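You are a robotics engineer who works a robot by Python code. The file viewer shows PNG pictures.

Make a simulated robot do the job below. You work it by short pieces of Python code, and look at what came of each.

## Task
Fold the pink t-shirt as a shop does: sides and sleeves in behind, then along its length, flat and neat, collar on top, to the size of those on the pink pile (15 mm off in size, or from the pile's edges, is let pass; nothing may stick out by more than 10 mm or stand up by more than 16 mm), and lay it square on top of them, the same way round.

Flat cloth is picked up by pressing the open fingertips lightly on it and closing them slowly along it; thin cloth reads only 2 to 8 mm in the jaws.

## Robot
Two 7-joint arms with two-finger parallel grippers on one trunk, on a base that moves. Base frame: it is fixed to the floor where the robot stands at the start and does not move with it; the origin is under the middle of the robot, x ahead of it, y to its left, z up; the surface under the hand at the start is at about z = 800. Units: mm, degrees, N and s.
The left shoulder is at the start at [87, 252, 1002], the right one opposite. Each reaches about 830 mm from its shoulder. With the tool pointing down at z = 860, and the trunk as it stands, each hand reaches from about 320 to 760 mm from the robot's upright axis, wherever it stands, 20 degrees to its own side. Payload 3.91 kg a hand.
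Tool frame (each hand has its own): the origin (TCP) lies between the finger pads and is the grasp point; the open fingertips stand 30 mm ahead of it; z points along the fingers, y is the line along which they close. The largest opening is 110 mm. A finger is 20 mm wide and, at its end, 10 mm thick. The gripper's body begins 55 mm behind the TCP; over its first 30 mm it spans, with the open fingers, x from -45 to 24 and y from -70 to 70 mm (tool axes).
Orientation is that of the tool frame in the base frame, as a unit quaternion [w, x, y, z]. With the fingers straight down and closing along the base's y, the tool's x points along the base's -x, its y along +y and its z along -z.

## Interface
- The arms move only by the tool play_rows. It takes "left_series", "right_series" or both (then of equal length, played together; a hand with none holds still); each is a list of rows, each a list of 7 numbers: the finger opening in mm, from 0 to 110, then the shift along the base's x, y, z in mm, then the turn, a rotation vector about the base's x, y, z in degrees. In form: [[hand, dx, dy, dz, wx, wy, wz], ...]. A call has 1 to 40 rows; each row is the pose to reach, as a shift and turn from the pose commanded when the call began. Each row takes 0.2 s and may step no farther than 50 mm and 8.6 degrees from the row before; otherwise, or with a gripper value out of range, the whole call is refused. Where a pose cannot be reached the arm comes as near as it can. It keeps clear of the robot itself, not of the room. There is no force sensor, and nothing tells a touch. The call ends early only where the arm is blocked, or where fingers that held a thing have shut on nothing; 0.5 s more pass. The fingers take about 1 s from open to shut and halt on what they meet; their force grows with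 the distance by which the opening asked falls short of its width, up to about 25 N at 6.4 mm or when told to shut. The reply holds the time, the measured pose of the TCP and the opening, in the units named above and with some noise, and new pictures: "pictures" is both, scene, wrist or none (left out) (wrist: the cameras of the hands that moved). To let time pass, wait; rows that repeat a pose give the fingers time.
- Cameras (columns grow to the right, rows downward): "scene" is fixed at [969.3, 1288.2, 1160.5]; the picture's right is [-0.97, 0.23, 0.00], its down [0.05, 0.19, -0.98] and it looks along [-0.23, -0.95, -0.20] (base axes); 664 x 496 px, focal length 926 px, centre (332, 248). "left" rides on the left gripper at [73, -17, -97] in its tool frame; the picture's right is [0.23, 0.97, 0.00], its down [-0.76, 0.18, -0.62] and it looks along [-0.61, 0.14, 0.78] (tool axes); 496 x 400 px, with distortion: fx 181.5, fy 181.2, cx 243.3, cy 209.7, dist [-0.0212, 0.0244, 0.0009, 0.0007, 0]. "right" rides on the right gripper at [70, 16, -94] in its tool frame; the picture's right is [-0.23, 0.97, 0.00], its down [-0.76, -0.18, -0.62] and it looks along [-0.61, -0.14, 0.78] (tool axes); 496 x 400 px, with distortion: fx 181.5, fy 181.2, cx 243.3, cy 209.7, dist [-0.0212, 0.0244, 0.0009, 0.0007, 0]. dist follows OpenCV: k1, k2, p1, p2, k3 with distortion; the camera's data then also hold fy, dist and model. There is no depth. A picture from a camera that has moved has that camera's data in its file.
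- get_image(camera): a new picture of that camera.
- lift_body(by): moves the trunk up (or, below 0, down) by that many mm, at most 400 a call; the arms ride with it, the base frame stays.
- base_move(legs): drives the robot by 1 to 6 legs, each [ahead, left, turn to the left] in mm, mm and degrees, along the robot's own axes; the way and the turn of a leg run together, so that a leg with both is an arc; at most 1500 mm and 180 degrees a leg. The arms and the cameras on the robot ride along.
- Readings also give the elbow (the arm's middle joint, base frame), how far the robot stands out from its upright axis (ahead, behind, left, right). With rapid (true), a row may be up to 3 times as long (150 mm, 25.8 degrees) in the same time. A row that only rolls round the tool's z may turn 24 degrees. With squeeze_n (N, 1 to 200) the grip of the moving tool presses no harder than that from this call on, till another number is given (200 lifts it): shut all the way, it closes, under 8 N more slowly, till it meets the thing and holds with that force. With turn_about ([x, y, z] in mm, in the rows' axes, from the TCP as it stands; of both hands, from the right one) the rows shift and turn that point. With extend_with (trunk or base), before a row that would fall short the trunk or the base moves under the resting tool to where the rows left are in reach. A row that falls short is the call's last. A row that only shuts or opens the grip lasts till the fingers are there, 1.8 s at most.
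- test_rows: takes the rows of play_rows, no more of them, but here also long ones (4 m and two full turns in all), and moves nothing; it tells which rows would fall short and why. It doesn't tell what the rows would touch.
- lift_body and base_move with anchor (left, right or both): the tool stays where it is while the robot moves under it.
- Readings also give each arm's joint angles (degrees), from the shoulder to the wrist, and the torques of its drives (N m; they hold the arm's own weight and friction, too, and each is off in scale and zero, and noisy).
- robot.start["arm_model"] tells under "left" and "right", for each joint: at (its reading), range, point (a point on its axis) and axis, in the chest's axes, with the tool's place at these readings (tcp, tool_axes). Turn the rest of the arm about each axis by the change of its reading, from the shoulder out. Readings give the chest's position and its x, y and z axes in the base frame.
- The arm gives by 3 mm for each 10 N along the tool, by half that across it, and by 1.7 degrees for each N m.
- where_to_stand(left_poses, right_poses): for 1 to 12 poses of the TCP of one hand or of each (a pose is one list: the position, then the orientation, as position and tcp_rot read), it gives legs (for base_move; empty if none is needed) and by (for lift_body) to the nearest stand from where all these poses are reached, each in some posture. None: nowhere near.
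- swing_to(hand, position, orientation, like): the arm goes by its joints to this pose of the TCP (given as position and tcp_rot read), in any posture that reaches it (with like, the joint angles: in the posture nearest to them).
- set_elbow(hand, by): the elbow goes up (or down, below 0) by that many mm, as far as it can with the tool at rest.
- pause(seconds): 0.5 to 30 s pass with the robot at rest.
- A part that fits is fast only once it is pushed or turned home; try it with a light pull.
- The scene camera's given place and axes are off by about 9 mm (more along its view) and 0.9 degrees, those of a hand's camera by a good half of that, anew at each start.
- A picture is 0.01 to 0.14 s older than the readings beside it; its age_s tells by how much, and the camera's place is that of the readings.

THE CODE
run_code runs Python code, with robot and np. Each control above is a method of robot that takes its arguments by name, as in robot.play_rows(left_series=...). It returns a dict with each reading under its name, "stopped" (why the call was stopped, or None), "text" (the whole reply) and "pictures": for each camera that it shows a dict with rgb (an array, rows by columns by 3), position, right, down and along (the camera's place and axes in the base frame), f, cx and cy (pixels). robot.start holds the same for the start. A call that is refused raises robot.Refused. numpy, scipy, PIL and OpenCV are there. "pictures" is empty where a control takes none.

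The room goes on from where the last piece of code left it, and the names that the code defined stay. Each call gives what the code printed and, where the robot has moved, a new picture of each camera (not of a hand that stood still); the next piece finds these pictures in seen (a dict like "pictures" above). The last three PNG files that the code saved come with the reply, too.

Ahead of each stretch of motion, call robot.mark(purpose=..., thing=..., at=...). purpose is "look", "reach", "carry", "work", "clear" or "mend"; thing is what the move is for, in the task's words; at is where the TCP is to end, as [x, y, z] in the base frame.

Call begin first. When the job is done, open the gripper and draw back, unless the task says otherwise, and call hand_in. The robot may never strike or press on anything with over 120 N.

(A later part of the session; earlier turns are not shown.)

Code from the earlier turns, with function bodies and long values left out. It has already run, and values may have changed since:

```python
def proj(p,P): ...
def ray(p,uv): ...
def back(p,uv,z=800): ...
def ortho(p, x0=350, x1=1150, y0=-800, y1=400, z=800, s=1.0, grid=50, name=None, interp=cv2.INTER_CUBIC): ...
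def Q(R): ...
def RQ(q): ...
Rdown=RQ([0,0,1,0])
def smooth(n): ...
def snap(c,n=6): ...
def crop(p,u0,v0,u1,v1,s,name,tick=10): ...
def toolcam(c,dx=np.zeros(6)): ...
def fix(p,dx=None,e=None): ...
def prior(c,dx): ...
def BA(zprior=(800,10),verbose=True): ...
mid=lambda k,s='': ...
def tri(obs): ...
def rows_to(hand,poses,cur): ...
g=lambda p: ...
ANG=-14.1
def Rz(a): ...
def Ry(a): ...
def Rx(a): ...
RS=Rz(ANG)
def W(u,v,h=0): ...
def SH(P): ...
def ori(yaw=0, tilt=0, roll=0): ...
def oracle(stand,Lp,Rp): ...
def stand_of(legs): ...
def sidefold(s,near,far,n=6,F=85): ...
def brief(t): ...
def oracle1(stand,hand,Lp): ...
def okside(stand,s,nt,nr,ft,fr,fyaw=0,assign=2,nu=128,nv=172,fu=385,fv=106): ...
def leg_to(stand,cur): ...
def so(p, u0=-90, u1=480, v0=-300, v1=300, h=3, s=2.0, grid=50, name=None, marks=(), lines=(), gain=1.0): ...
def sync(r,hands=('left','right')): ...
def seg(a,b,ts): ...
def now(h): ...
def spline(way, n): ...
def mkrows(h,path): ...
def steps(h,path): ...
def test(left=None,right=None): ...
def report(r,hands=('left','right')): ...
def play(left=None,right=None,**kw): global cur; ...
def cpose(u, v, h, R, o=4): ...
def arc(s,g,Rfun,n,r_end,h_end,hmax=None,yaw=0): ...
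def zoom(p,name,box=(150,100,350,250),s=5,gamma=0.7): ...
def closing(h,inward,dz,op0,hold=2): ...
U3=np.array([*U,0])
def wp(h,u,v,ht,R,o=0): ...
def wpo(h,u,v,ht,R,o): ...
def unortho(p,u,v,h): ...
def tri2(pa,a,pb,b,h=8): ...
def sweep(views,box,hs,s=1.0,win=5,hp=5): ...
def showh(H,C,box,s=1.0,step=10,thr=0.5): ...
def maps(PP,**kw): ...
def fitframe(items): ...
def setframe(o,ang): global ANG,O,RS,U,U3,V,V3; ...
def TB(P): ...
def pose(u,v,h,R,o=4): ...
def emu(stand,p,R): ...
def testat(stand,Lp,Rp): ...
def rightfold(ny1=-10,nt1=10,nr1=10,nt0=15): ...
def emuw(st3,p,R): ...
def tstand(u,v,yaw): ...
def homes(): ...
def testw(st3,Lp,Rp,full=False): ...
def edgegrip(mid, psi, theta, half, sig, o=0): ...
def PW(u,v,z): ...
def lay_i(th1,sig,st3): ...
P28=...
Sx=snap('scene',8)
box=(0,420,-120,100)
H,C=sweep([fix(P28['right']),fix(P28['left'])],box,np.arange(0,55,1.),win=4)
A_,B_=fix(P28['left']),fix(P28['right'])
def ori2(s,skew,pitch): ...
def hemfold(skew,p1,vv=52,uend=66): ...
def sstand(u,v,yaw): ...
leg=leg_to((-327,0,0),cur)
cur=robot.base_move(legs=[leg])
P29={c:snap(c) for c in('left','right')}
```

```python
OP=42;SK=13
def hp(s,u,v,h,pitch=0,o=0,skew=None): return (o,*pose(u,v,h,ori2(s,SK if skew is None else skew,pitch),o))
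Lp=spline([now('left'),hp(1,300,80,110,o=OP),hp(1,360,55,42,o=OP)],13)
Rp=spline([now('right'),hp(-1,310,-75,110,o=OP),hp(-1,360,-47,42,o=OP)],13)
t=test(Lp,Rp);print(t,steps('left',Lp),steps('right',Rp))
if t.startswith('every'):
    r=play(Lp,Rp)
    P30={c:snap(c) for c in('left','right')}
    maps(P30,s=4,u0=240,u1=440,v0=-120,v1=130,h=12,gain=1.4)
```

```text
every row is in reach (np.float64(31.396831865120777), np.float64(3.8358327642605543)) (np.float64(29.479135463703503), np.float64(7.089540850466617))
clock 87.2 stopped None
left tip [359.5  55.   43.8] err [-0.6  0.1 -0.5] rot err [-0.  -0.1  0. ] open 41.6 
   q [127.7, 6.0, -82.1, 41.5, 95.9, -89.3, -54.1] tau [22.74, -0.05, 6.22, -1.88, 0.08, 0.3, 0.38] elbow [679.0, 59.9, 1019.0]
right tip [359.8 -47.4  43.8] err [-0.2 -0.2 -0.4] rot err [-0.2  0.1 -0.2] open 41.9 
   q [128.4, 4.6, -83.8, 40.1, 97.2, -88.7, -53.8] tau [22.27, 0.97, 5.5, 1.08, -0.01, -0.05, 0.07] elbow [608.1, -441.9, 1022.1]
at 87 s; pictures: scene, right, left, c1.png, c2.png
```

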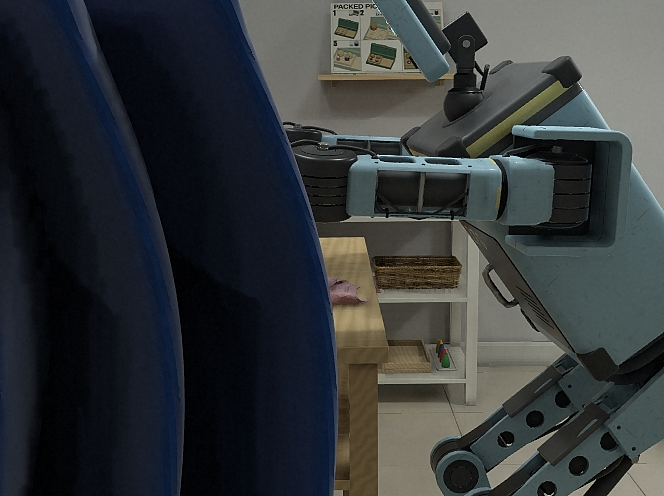

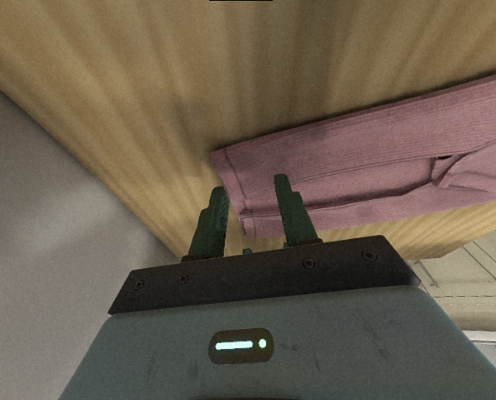

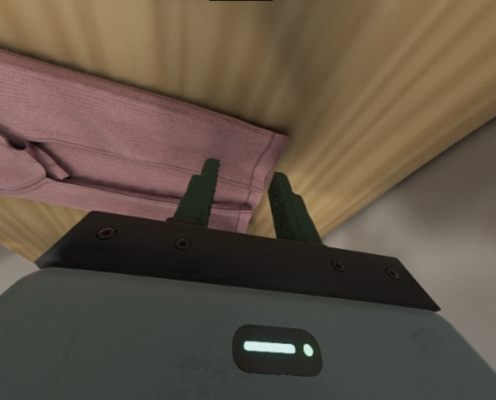

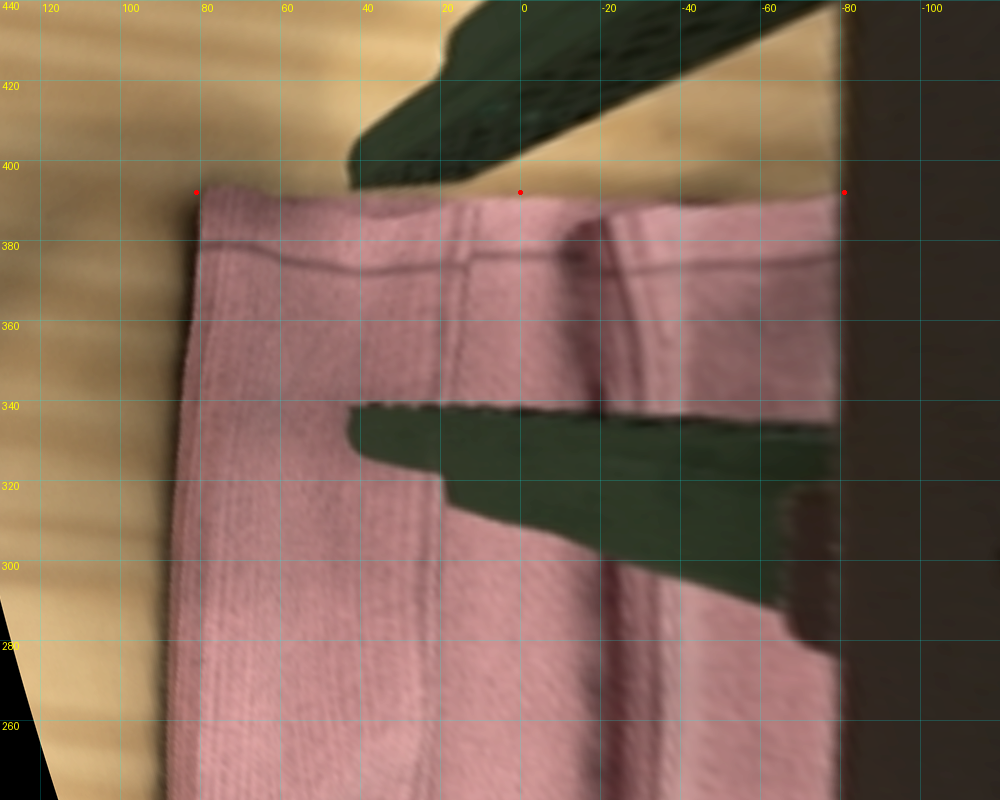

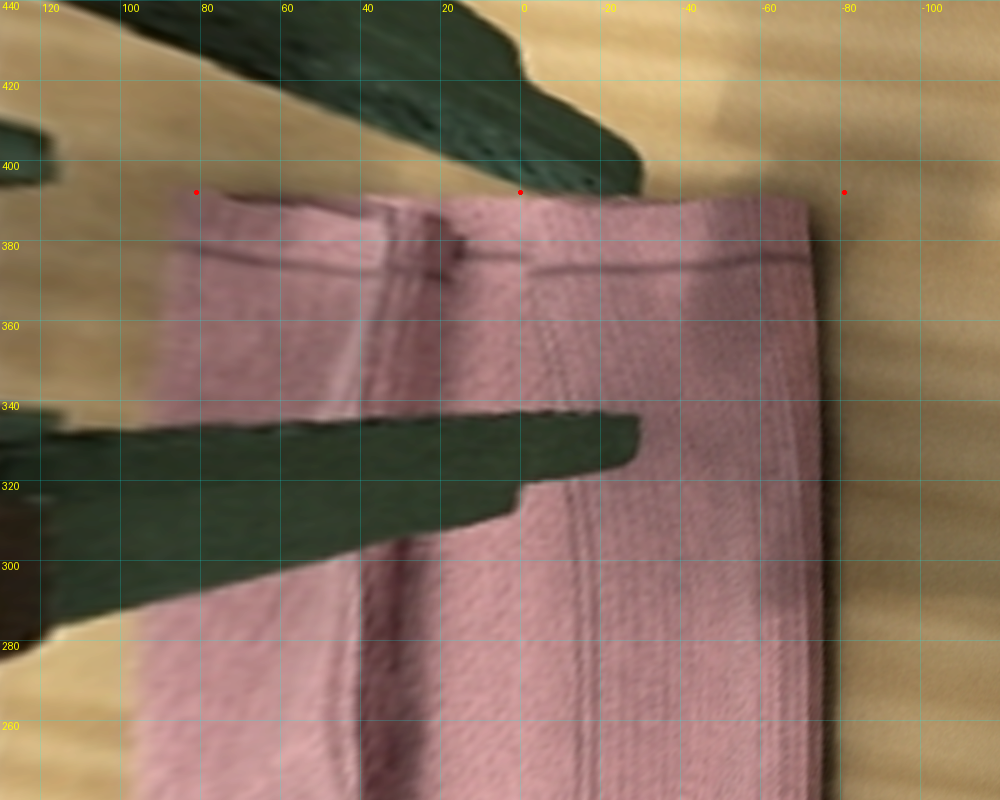

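```python
ts=np.array([.3,.58,.78,.9,.97,1])
Lp=seg(now('left'),hp(1,359,55,3.3,o=OP),ts);Rp=seg(now('right'),hp(-1,359,-46,6,o=OP),ts)
r=play(Lp,Rp)
P31={c:snap(c,3) for c in('left','right')}
zoom(P31['left'],'c1.png');zoom(P31['right'],'c2.png')
```

```text
clock 88.6 stopped None
left tip [359.   55.6   8. ] err [-0.1  0.6  2.4] rot err [-0.  -0.3  0. ] open 41.6 
   q [124.2, 6.8, -82.2, 43.3, 93.9, -86.3, -53.9] tau [19.32, 0.36, 5.53, -1.6, -0.05, 0.1, 0.41] elbow [680.0, 64.0, 999.1]
right tip [359.  -46.   11.8] err [-0.2  0.   3.5] rot err [-0.2 -0.4 -0.2] open 41.9 
   q [125.2, 5.4, -83.9, 42.1, 95.3, -85.8, -53.2] tau [17.56, 1.13, 4.32, 1.02, -0.2, -0.24, 0.02] elbow [607.9, -446.0, 1004.0]
at 89 s; pictures: scene, right, left, c1.png, c2.png
```

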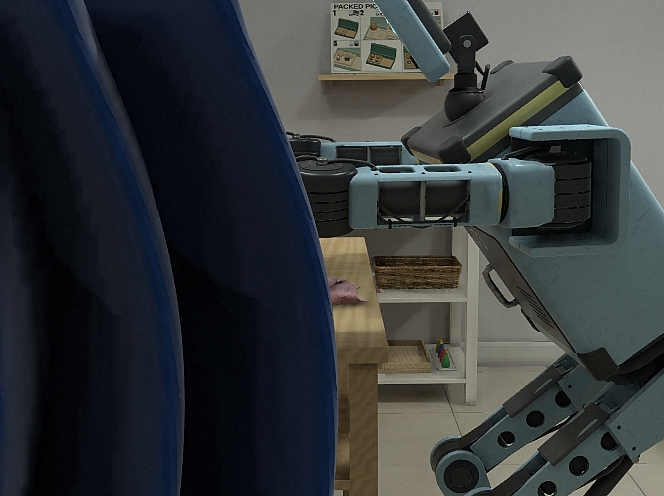

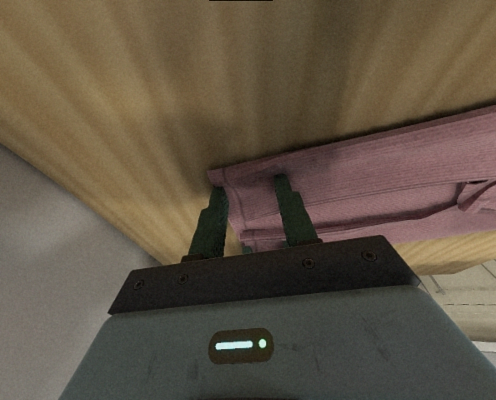

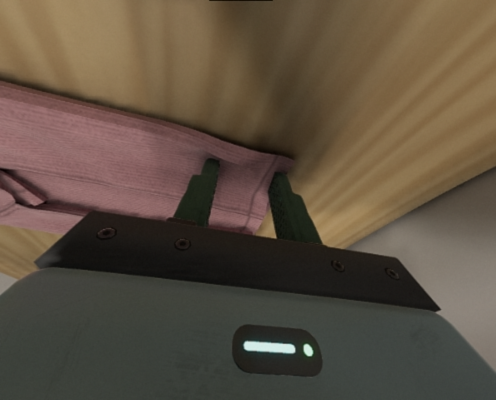

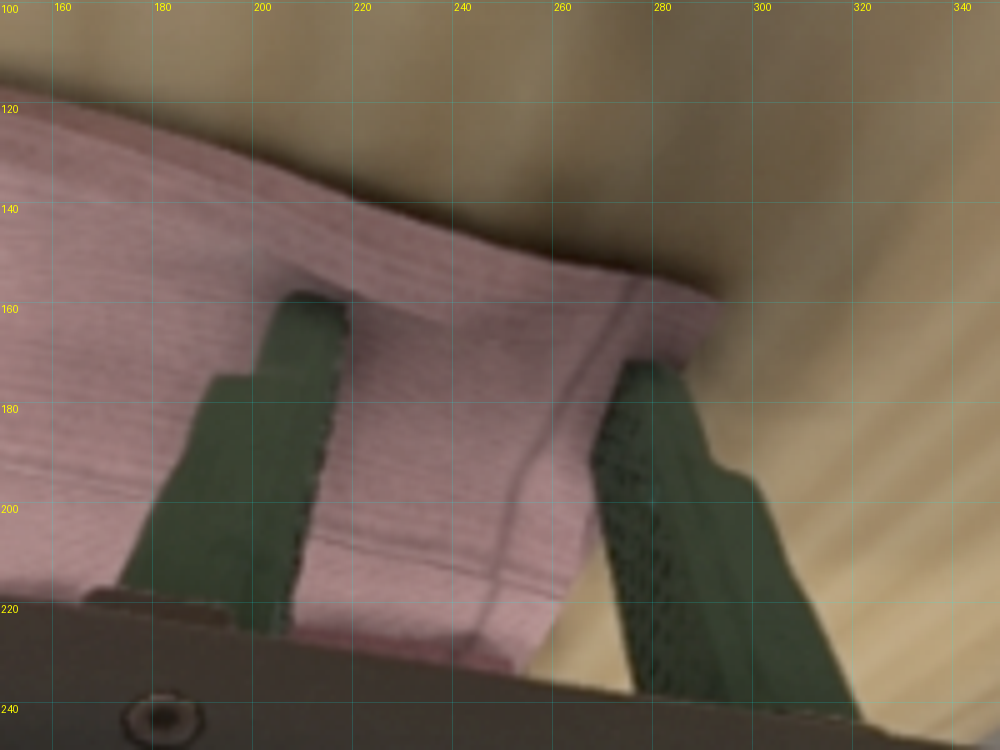

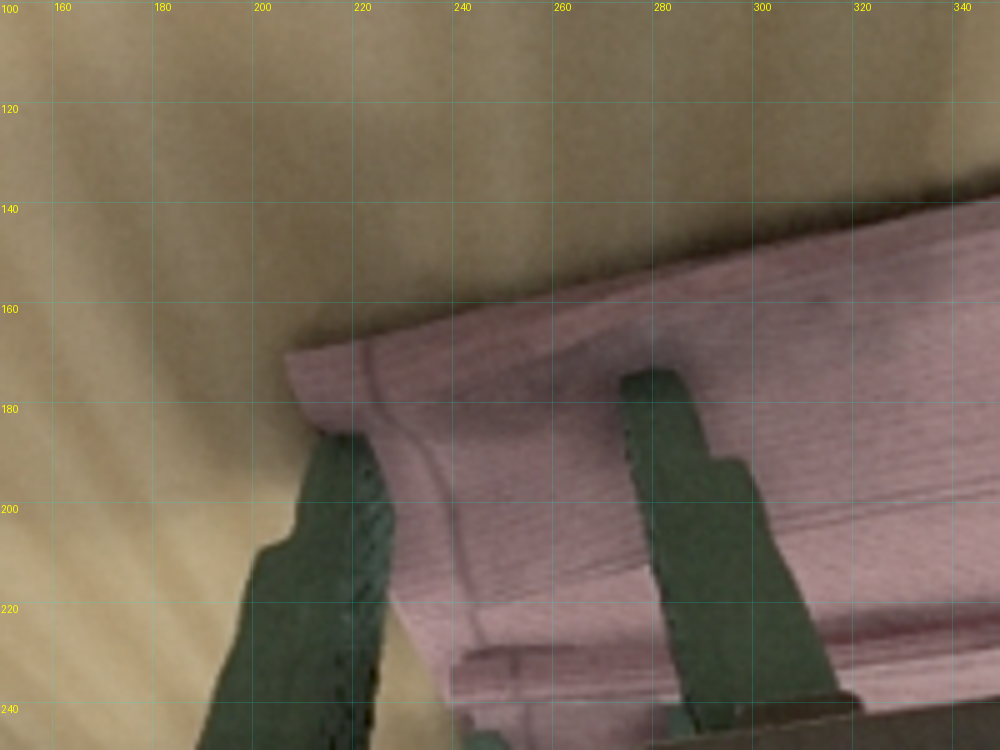

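```python
HC={'left':5.7,'right':9.5}
def closing(h,inward,dz,op0,hold=2,gap=4):
    o,p,R=now(h);c=R.apply([0,1,0]);c[2]=0;c/=np.linalg.norm(c);c*=np.sign(c@inward)
    n=int(round(op0/4.7));ops=list(np.linspace(op0,0,n+1))
    return [(ops[min(i,n)],p+c*(op0-max(ops[min(i+1,n)],gap))/2+[0,0,dz],R) for i in range(n+1+hold)]
robot.mark(purpose='work',thing='hem of the pink t-shirt, folded up to the collar',at=list(map(float,hp(1,68,55,30,22)[1])))
r=play(closing('left',-U3,-0.7,42,hold=1,gap=8),closing('right',-U3,0.4,42,hold=1,gap=8))
P32={c:snap(c,3) for c in('left','right')}
zoom(P32['left'],'c1.png',(100,80,400,260),4);zoom(P32['right'],'c2.png',(100,80,400,260),4)
```

```text
clock 96.5 stopped None
left tip [342.2  55.5   8.2] err [0.3 0.5 3.3] rot err [-0.   0.1  0.1] open 7.3 
   q [124.9, 10.7, -84.5, 52.0, 96.0, -85.3, -48.9] tau [18.77, -0.1, 6.03, -2.49, -0.05, 0.03, 0.31] elbow [682.0, 86.9, 999.9]
right tip [342.6 -45.9  12.1] err [0.5 0.1 3.4] rot err [-0.1 -0.  -0.1] open 7.3 
   q [125.9, 9.2, -85.6, 50.8, 97.0, -84.8, -48.4] tau [18.67, 0.81, 5.15, 0.68, -0.04, -0.44, 0.06] elbow [604.1, -468.0, 1005.0]
at 97 s; pictures: scene, right, left, c1.png, c2.png
```

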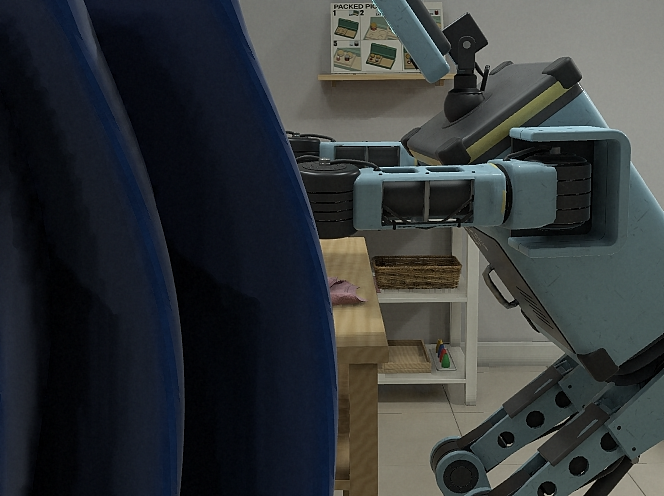

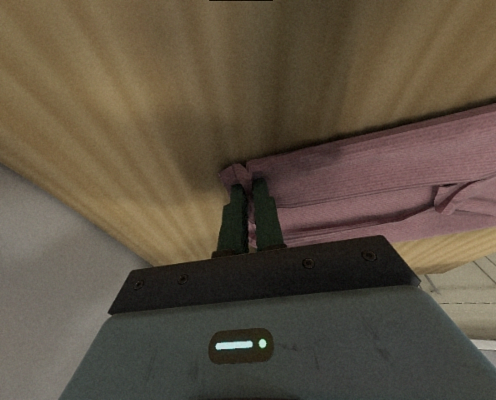

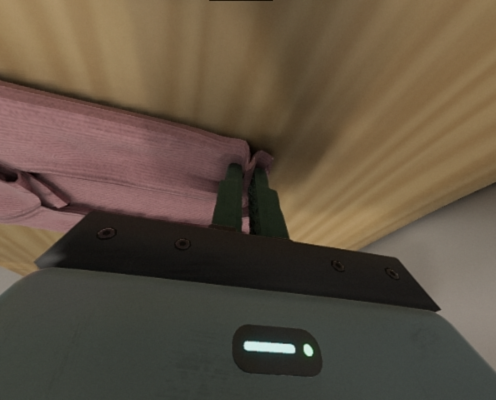

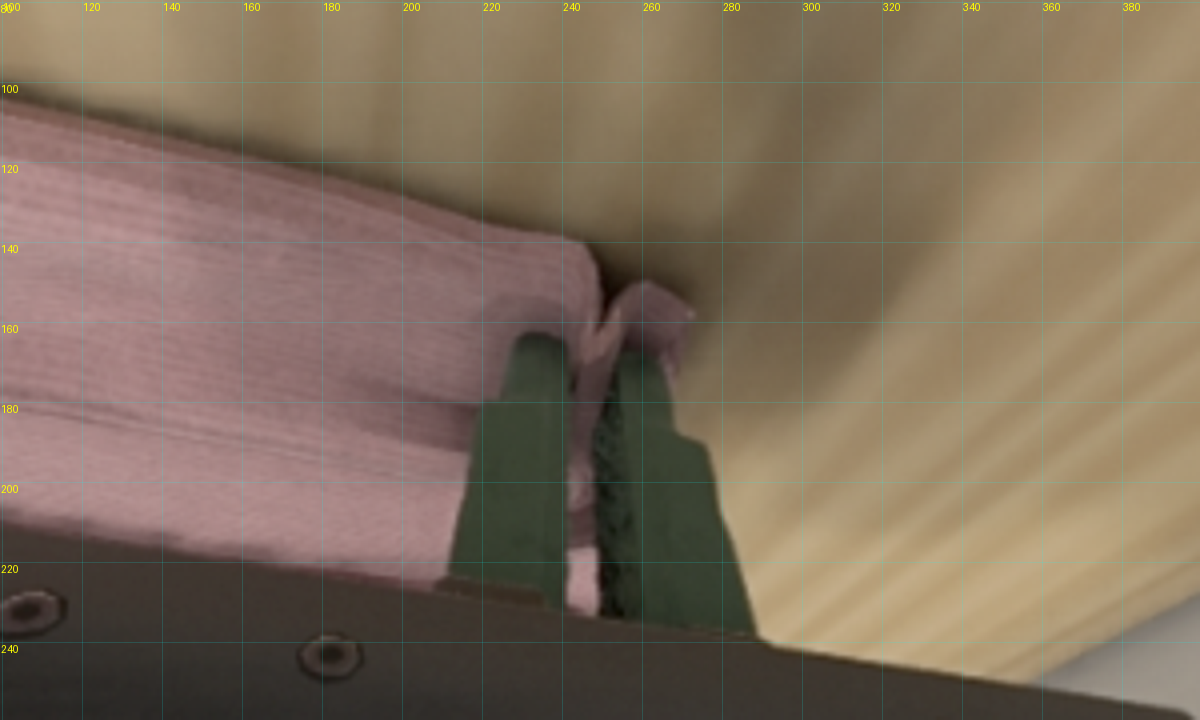

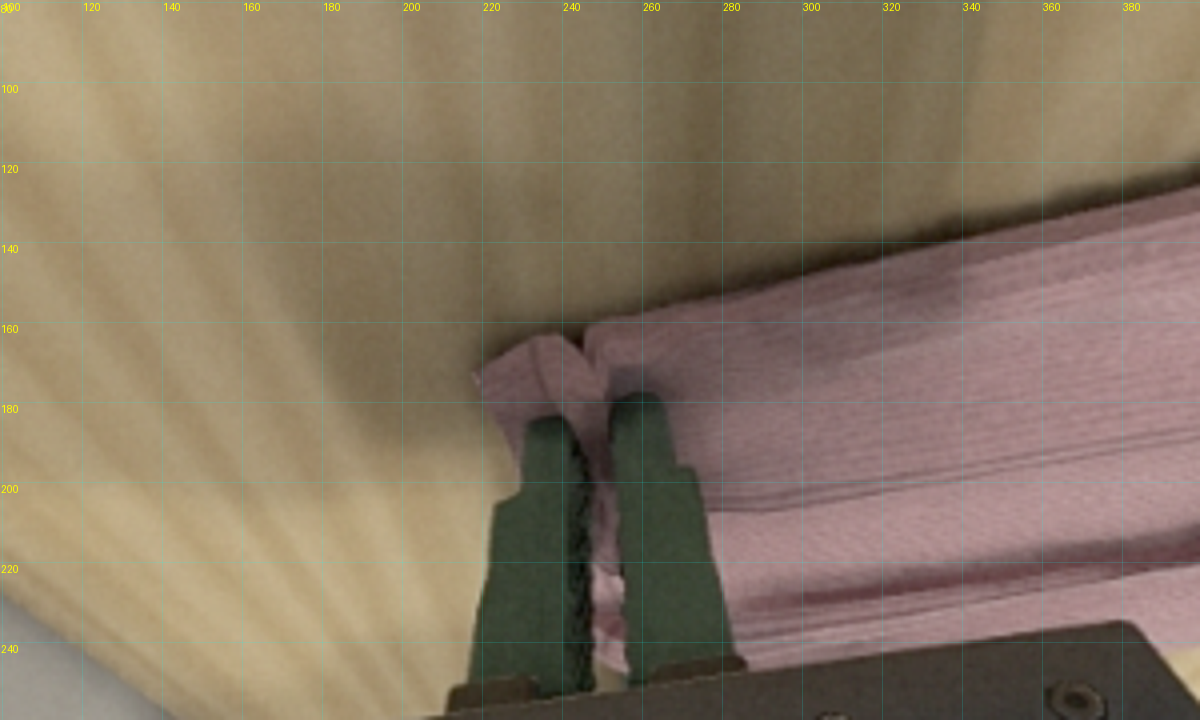

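```python
def hempath(s,v):
    h0=HC['left' if s==1 else 'right']
    return [hp(s,u,v,h+h0,p) for u,h,p in((325,20,1),(295,56,3),(255,96,6),(205,124,10),(160,108,14),(120,76,18),(88,46,21))]
Lp=spline([now('left')]+hempath(1,55),18);Rp=spline([now('right')]+hempath(-1,-46),18)
t=test(Lp,Rp);print(t,steps('left',Lp),steps('right',Rp))
if t.startswith('every'):
    r=play(Lp,Rp)
    P33={c:snap(c) for c in('left','right')}
    maps(P33,s=3.5,u0=-30,u1=260,v0=-130,v1=130,h=16,gain=1.4)
    Sx=snap('scene',4);crop(Sx,320,215,420,330,8,'c3.png')
```

```text
every row is in reach (np.float64(25.1557411425753), np.float64(1.8787158744617458)) (np.float64(25.155741142575305), np.float64(1.8787158744617438))
clock 100.5 stopped None
left tip [87.5 55.1 56.9] err [-0.4  0.3 -0.1] rot err [-0.2  0.1  0. ] open 6.9 
   q [132.3, 33.7, -85.5, 136.2, 76.7, -83.1, 11.4] tau [13.8, -0.7, 8.13, -4.47, -0.42, 0.19, 0.3] elbow [658.2, 218.9, 1039.1]
right tip [ 87.6 -45.6  61. ] err [-0.4  0.4  0.1] rot err [ 0.  -0.2 -0.1] open 6.9 
   q [134.8, 31.3, -87.1, 135.1, 77.5, -82.2, 13.3] tau [14.04, 0.46, 7.35, -1.28, -0.41, -0.21, 0.03] elbow [550.1, -585.0, 1051.8]
at 103 s; pictures: scene, right, left, c1.png, c2.png, c3.png
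```

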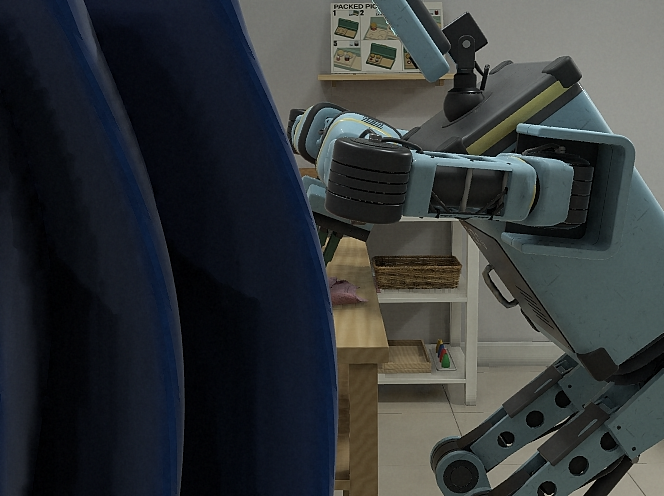

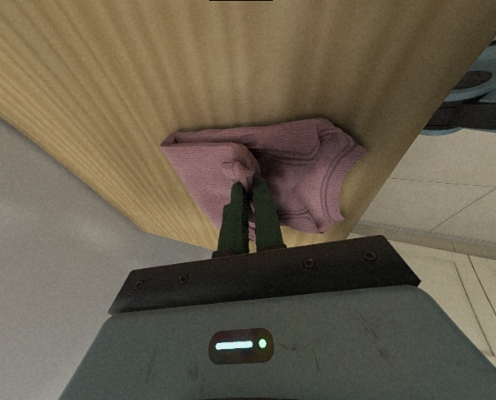

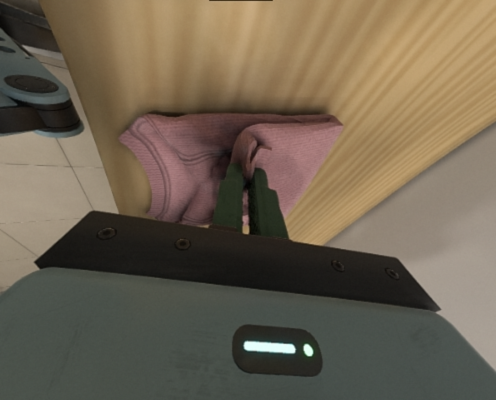

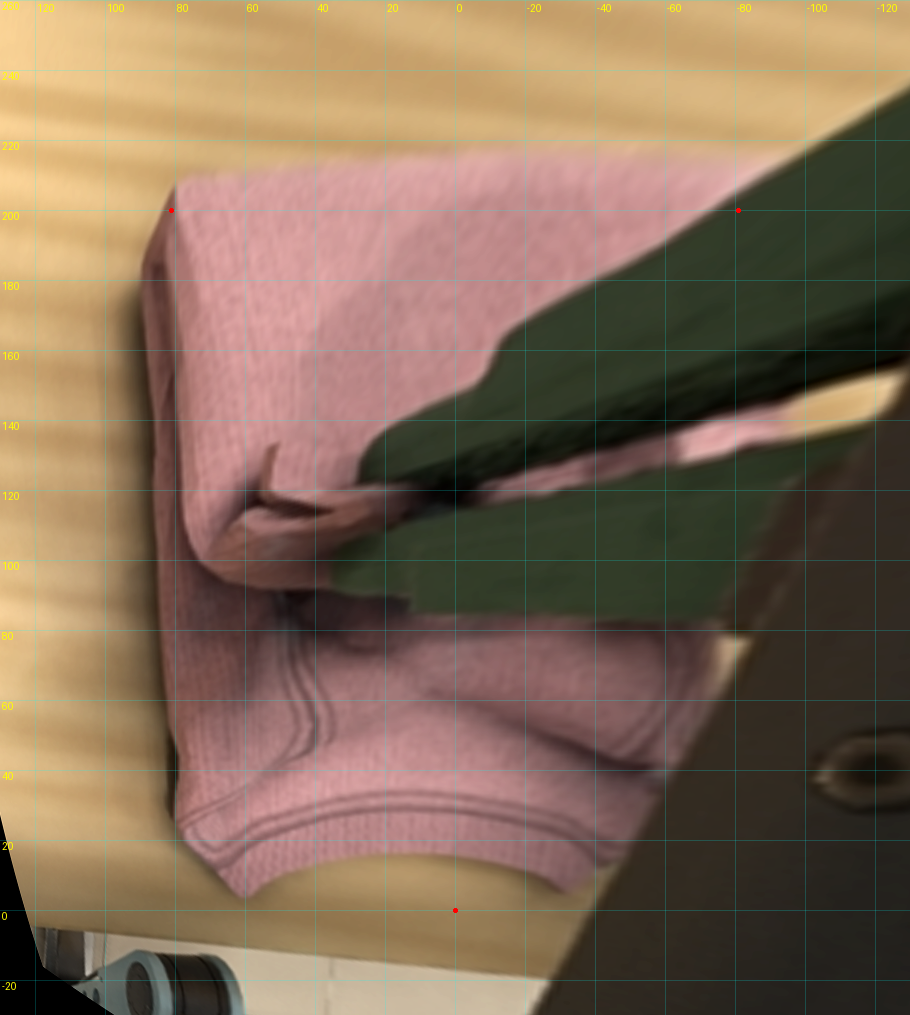

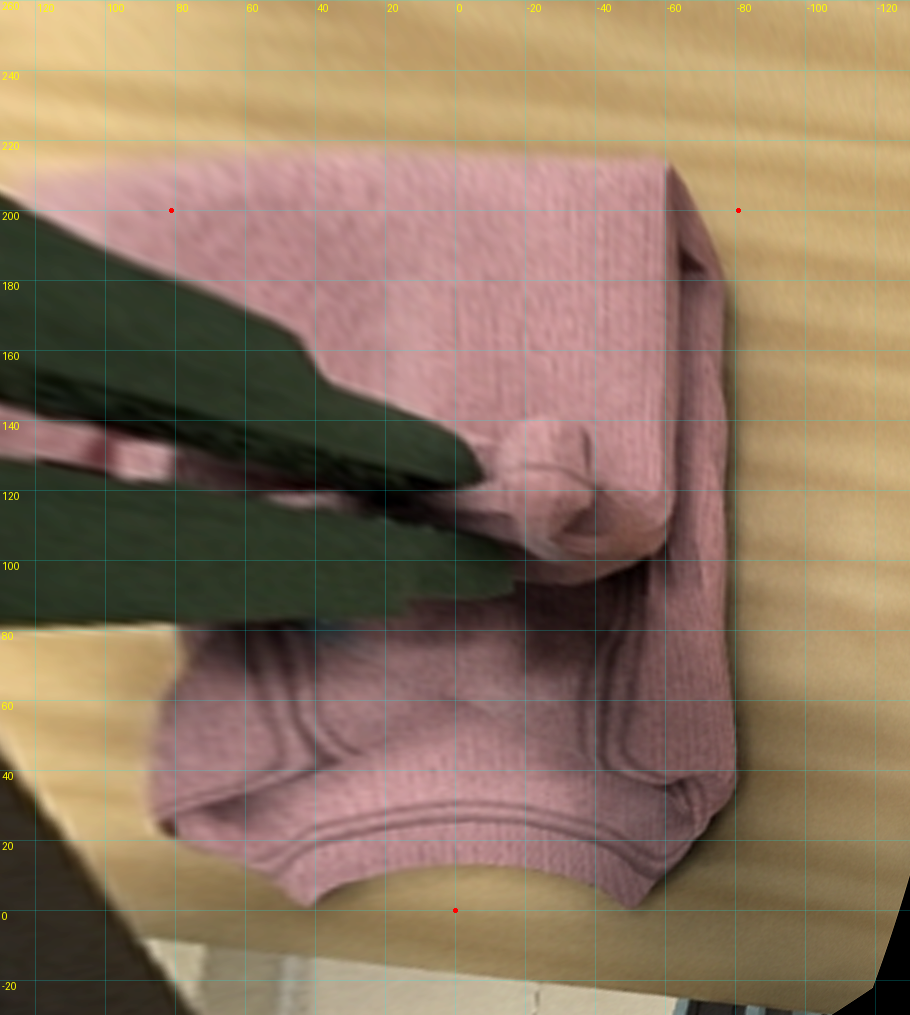

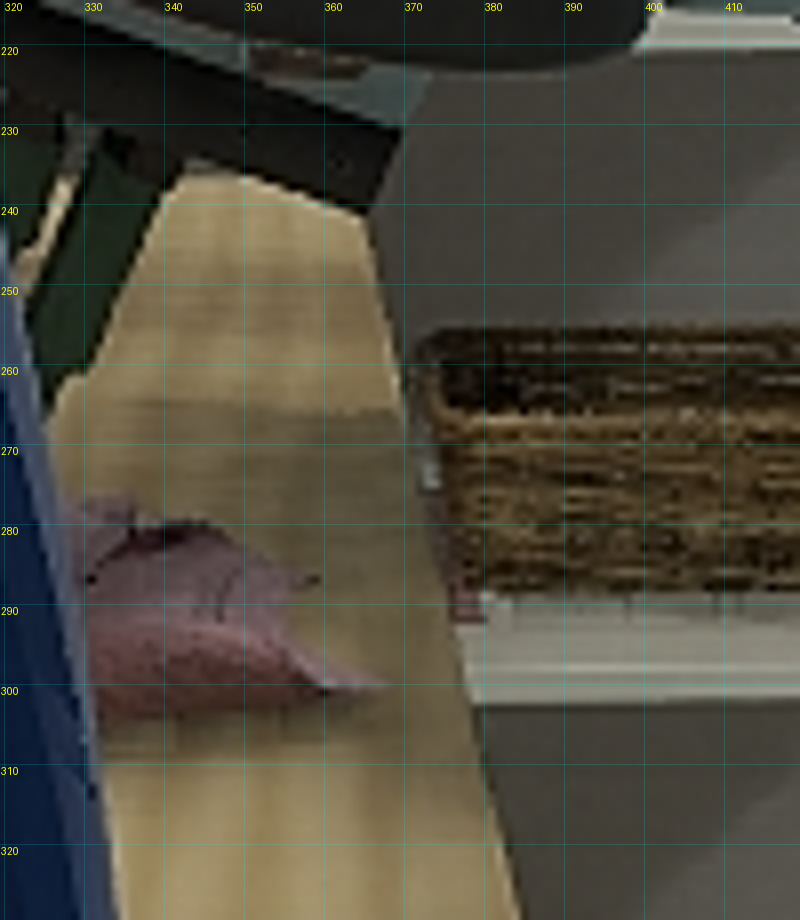

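```python
def lay(s,v):
    h0=HC['left' if s==1 else 'right']
    P_=seg(now('left' if s==1 else 'right'),hp(s,76,v,h0+19,21),[.3,.6,.85,1])
    return P_
Lp=lay(1,53.5);Rp=lay(-1,-47.5)
def rel(s,v,P_):
    h0=HC['left' if s==1 else 'right']
    P_=P_+seg(P_[-1],hp(s,65,v,h0+19,15,o=26),[.35,.7,1])
    P_+=seg(P_[-1],hp(s,50,v,h0+20,6,o=26),[.35,.7,1])
    P_+=spline([P_[-1],hp(s,48,v,h0+45,4,o=26),hp(s,62,v+s*6,h0+75,0,o=26)],5)
    return P_
Lp=rel(1,53.5,Lp);Rp=rel(-1,-47.5,Rp)
t=test(Lp,Rp);print(t,steps('left',Lp),steps('right',Rp))
if t.startswith('every'):
    r=play(Lp,Rp)
    P34={c:snap(c) for c in('left','right')}
    maps(P34,s=3.5,u0=-30,u1=240,v0=-130,v1=130,h=24,gain=1.4)
    Sx=snap('scene',4);crop(Sx,320,235,400,320,10,'c3.png')
```

```text
every row is in reach (np.float64(13.398036009808065), np.float64(3.149999999999998)) (np.float64(13.402113725741847), np.float64(3.150000000000002))
clock 106.0 stopped None
left tip [61.3 59.4 83.2] err [-0.7  0.   0.2] rot err [-0.1  0.2  0.2] open 26.1 
   q [132.0, 34.0, -79.0, 125.7, 102.4, -85.6, 3.3] tau [14.81, -0.4, 8.41, -4.47, -0.09, 0.29, 0.25] elbow [656.9, 220.9, 1040.8]
right tip [ 61.9 -53.3  87.2] err [-0.1  0.2  0.4] rot err [0.1 0.  0. ] open 26.4 
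   q [133.8, 32.8, -80.2, 124.9, 103.1, -84.5, 3.7] tau [15.09, 0.19, 7.71, -1.46, -0.15, -0.11, 0.1] elbow [545.0, -593.1, 1050.1]
at 106 s; pictures: scene, right, left, c1.png, c2.png, c3.png
```

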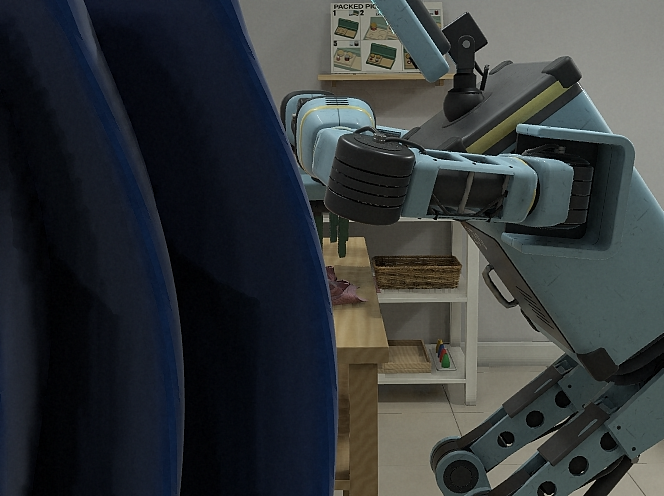

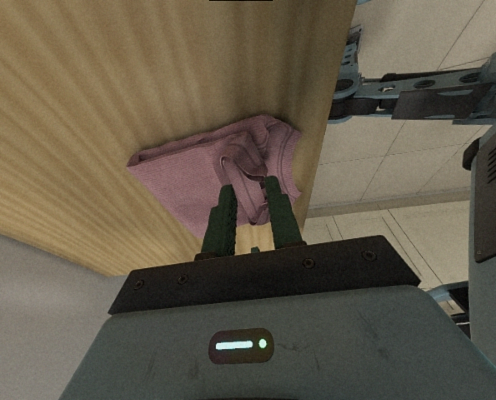

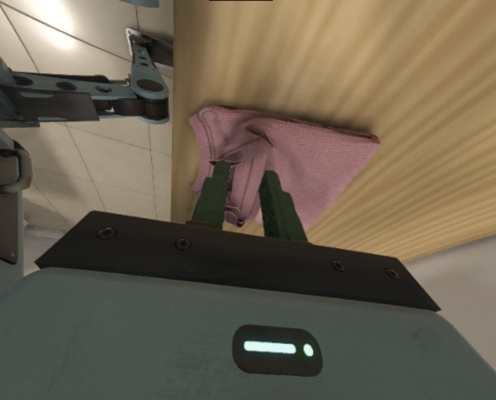

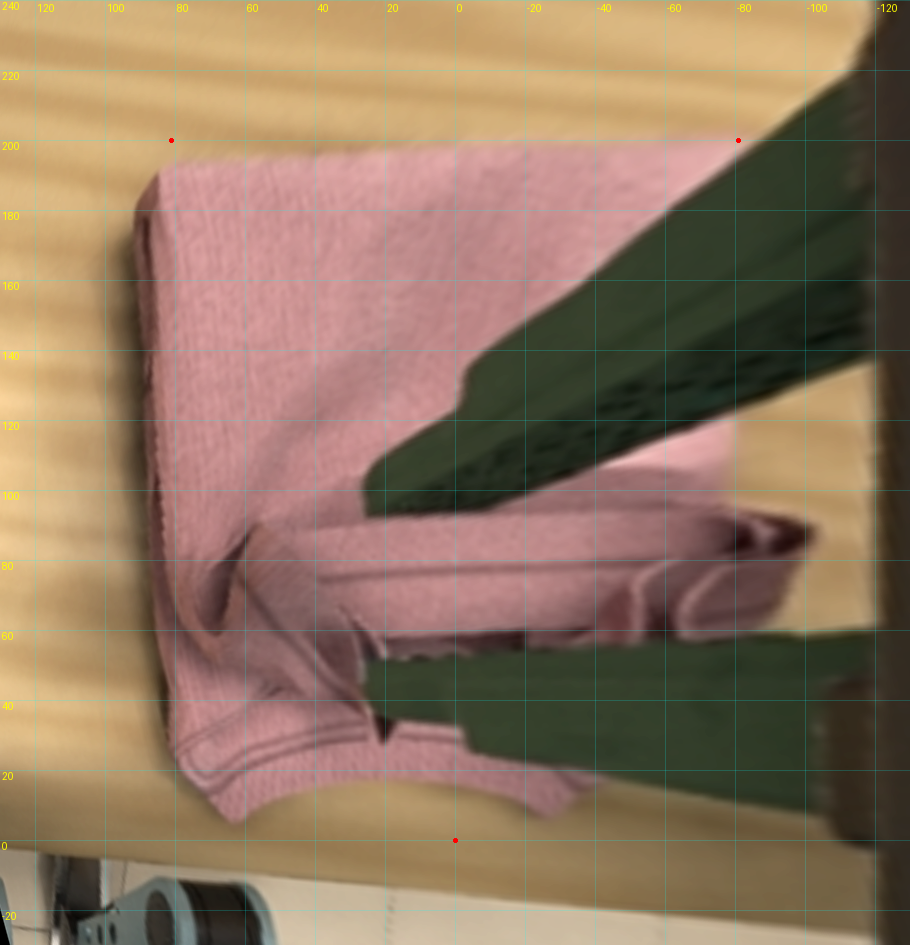

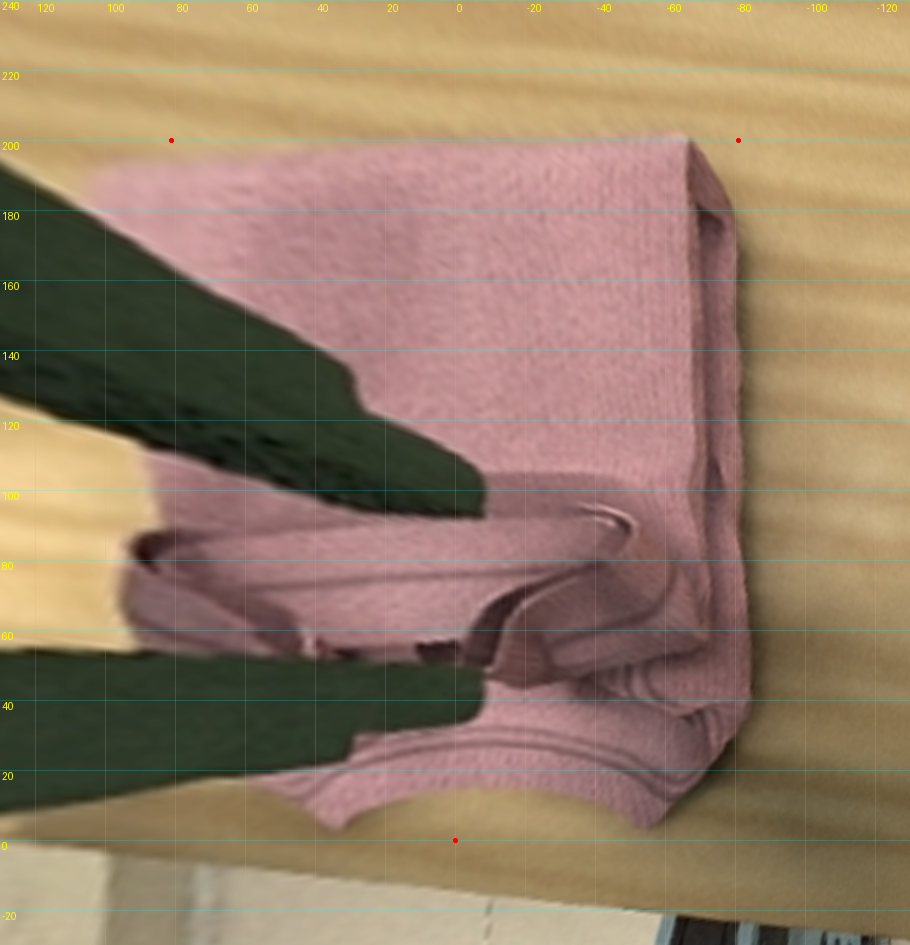

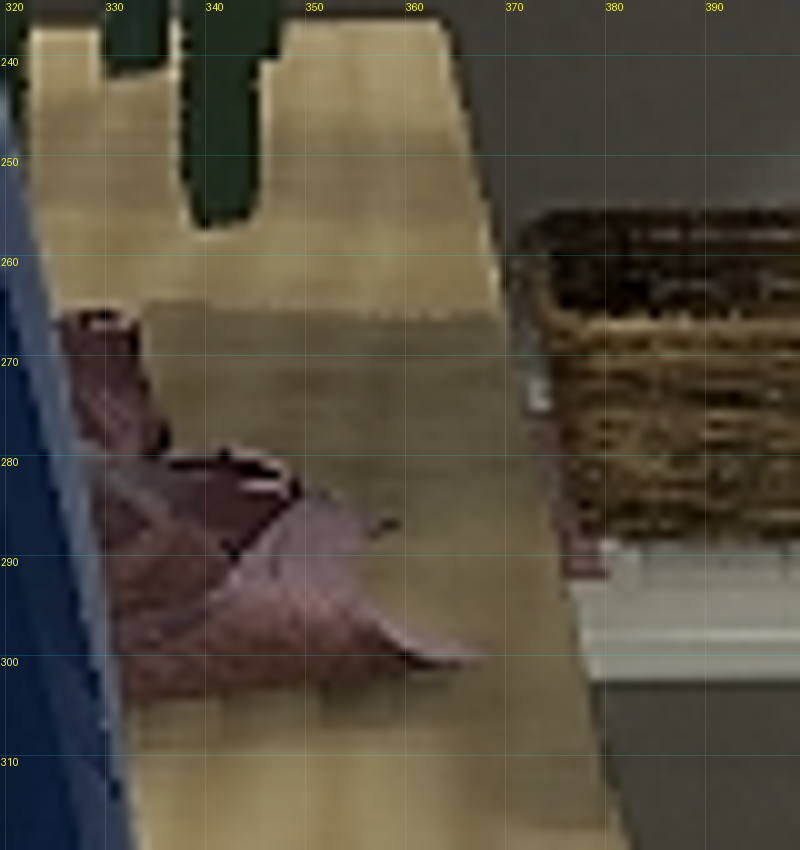

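```python
robot.mark(purpose='work',thing='bent-back hem of the pink t-shirt',at=list(map(float,hp(1,50,52,31)[1])))
def regrasp(s,v,h):
    hn='left' if s==1 else 'right'
    P_=spline([now(hn),hp(s,75,v,h+32,0,o=64),hp(s,76,v,h,0,o=64)],7)
    ops=np.linspace(64,0,10)
    for i in range(len(ops)+1):
        o_=ops[min(i,9)];g=max(ops[min(i+1,9)],6)
        P_.append((o_,hp(s,76-(64-g)/2+4*(64-g)/58,v,h+2*(64-g)/58,0)[1],ori2(s,SK,0)))
    return P_
Lp=regrasp(1,53,30);Rp=regrasp(-1,-47,34)
t=test(Lp,Rp);print(t,steps('left',Lp),steps('right',Rp))
if t.startswith('every'):
    r=play(Lp,Rp)
    P35={c:snap(c) for c in('left','right')}
    zoom(P35['left'],'c1.png',(130,70,420,250),4,.8);zoom(P35['right'],'c2.png',(80,70,370,250),4,.8)
    Sx=snap('scene',4);crop(Sx,320,235,400,320,10,'c3.png')
```

```text
every row is in reach (np.float64(9.267727738547809), np.float64(6.700694717632931e-15)) (np.float64(9.242305263720318), np.float64(6.604917853590161e-15))
clock 110.9 stopped None
left tip [51.1 53.1 33.9] err [ 0.1  0.1 -0.4] rot err [-0.1  0.   0.2] open 3.3 
   q [128.1, 33.5, -83.4, 129.2, 95.1, -81.8, 6.2] tau [13.89, -0.43, 8.4, -3.51, -0.06, 0.31, 0.31] elbow [661.0, 218.1, 1015.0]
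right tip [ 51.2 -47.4  38.3] err [ 0.1 -0.3  0. ] rot err [-0.2 -0.2  0.1] open 4.0 
   q [130.0, 32.1, -84.5, 128.4, 95.9, -81.0, 6.9] tau [14.32, 0.96, 7.43, -0.57, -0.11, -0.09, 0.05] elbow [550.9, -589.1, 1025.0]
at 111 s; pictures: scene, right, left, c1.png, c2.png, c3.png
```

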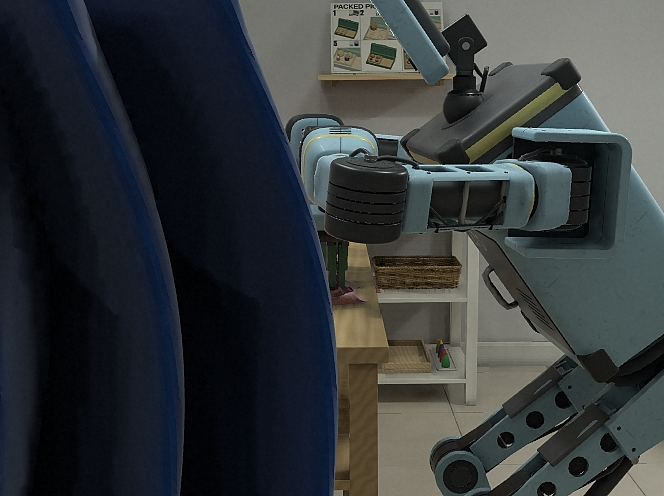

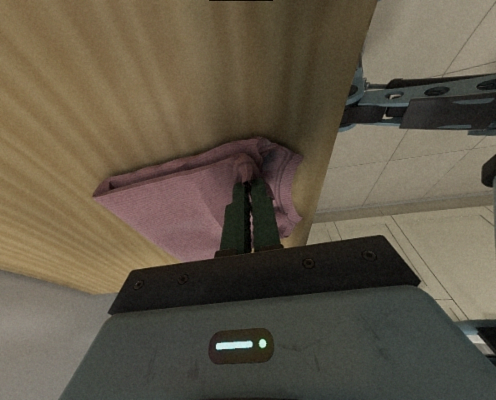

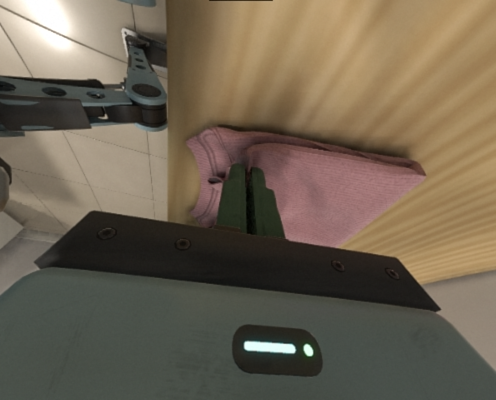

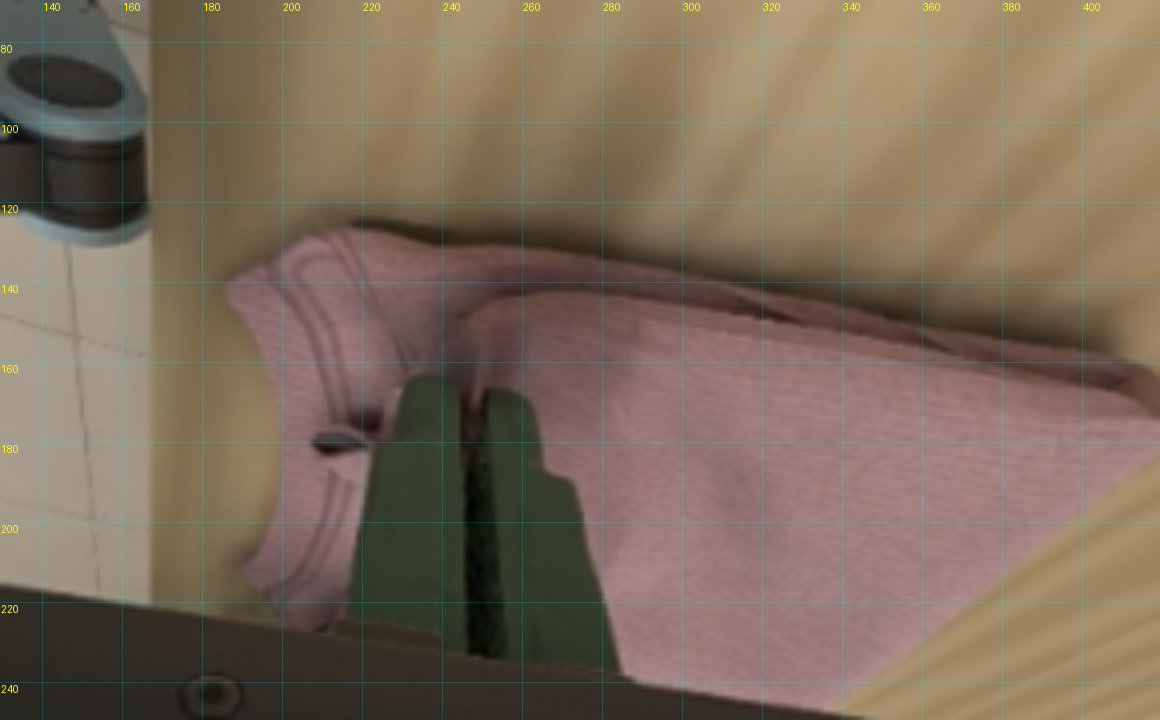

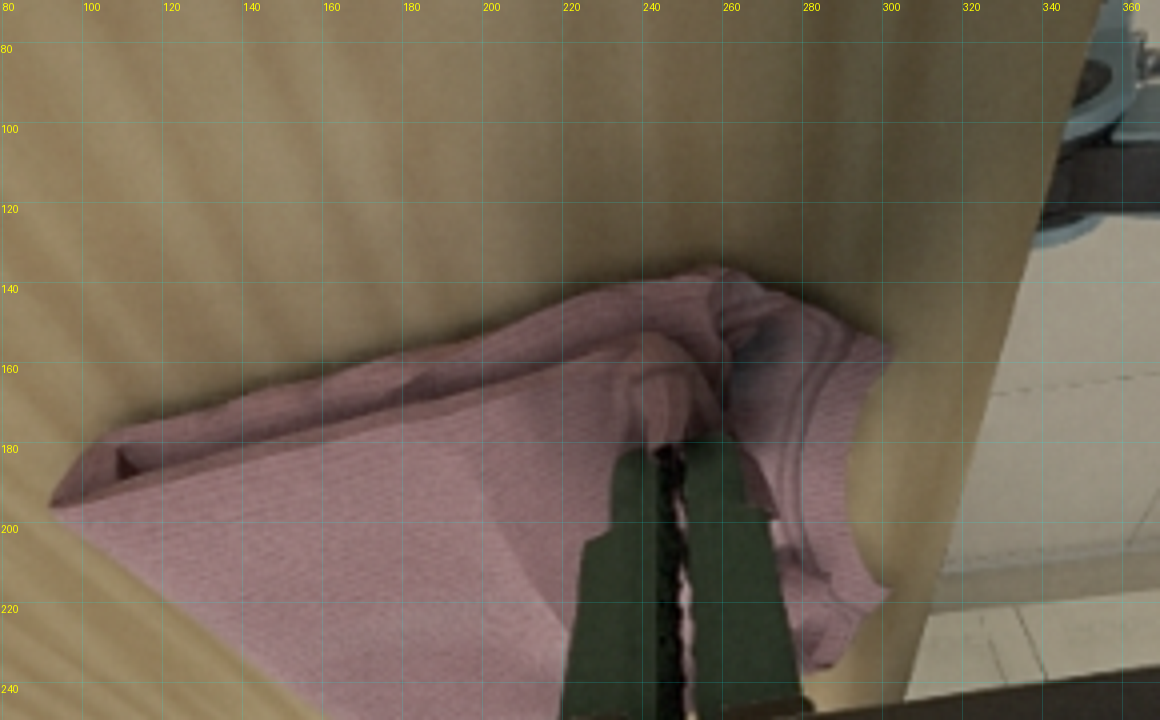

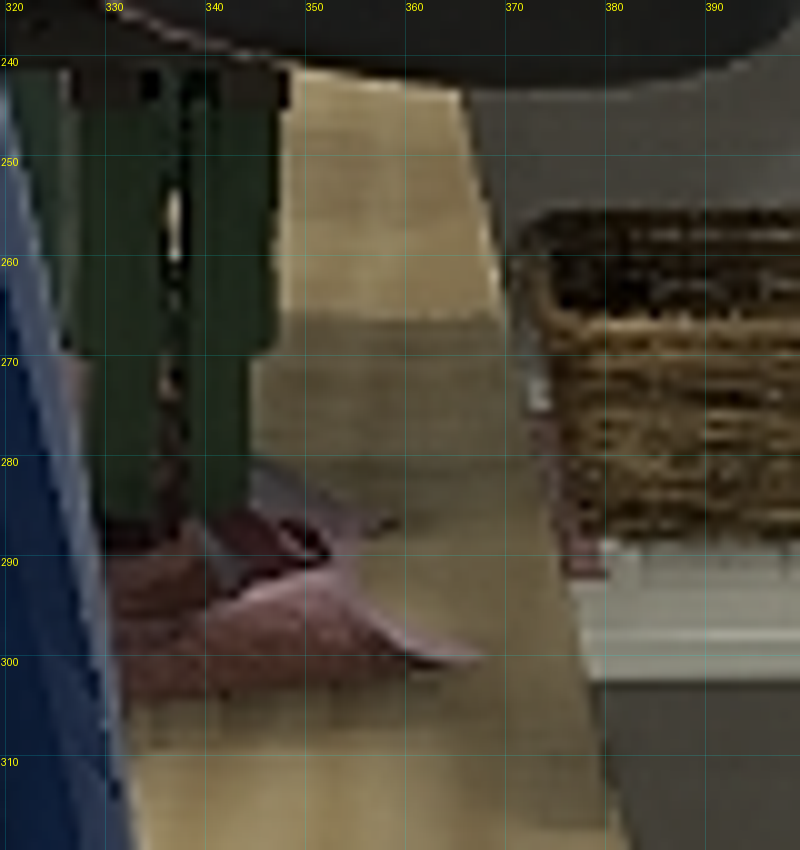

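```python
def tipover(s,v,h,hpress):
    hn='left' if s==1 else 'right'
    P_=seg(now(hn),hp(s,52,v,h-2,14,o=0),[.4,.8,1])
    P_+=seg(P_[-1],hp(s,42,v,h+2,10,o=22),[.5,1])
    P_+=spline([P_[-1],hp(s,35,v,h+2,4,o=22),hp(s,30,v,h-8,0,o=22),hp(s,29,v,hpress+6,0,o=22)],5)
    P_+=seg(P_[-1],hp(s,29,v,hpress,0,o=22),[.8,1])
    return P_
Lp=tipover(1,53,32,6);Rp=tipover(-1,-47,36,9.5)
t=test(Lp,Rp);print(t,steps('left',Lp),steps('right',Rp))
if t.startswith('every'):
    r=play(Lp,Rp)
    P36={c:snap(c) for c in('left','right')}
    zoom(P36['left'],'c1.png',(130,70,450,250),4,.8);zoom(P36['right'],'c2.png',(50,70,370,250),4,.8)
```

```text
every row is in reach (np.float64(10.436300182071179), np.float64(5.600000000000001)) (np.float64(10.533103434469611), np.float64(5.600000000000003))
clock 113.6 stopped None
left tip [29.2 53.3 12. ] err [0.1 0.3 3.7] rot err [-0.1 -0.3  0.2] open 22.1 
   q [125.8, 33.5, -85.8, 133.7, 90.4, -80.2, 10.5] tau [11.0, -0.1, 4.97, -2.89, 0.11, 0.23, 0.38] elbow [661.1, 217.0, 1003.8]
right tip [ 29.6 -46.7  15. ] err [0.4 0.2 3.2] rot err [ 0.1 -0.6  0. ] open 22.4 
   q [128.0, 32.0, -87.4, 133.0, 91.1, -78.6, 11.3] tau [11.69, 0.91, 4.71, 0.56, 0.16, -0.31, 0.13] elbow [551.1, -589.1, 1014.9]
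at 114 s; pictures: scene, right, left, c1.png, c2.png
```

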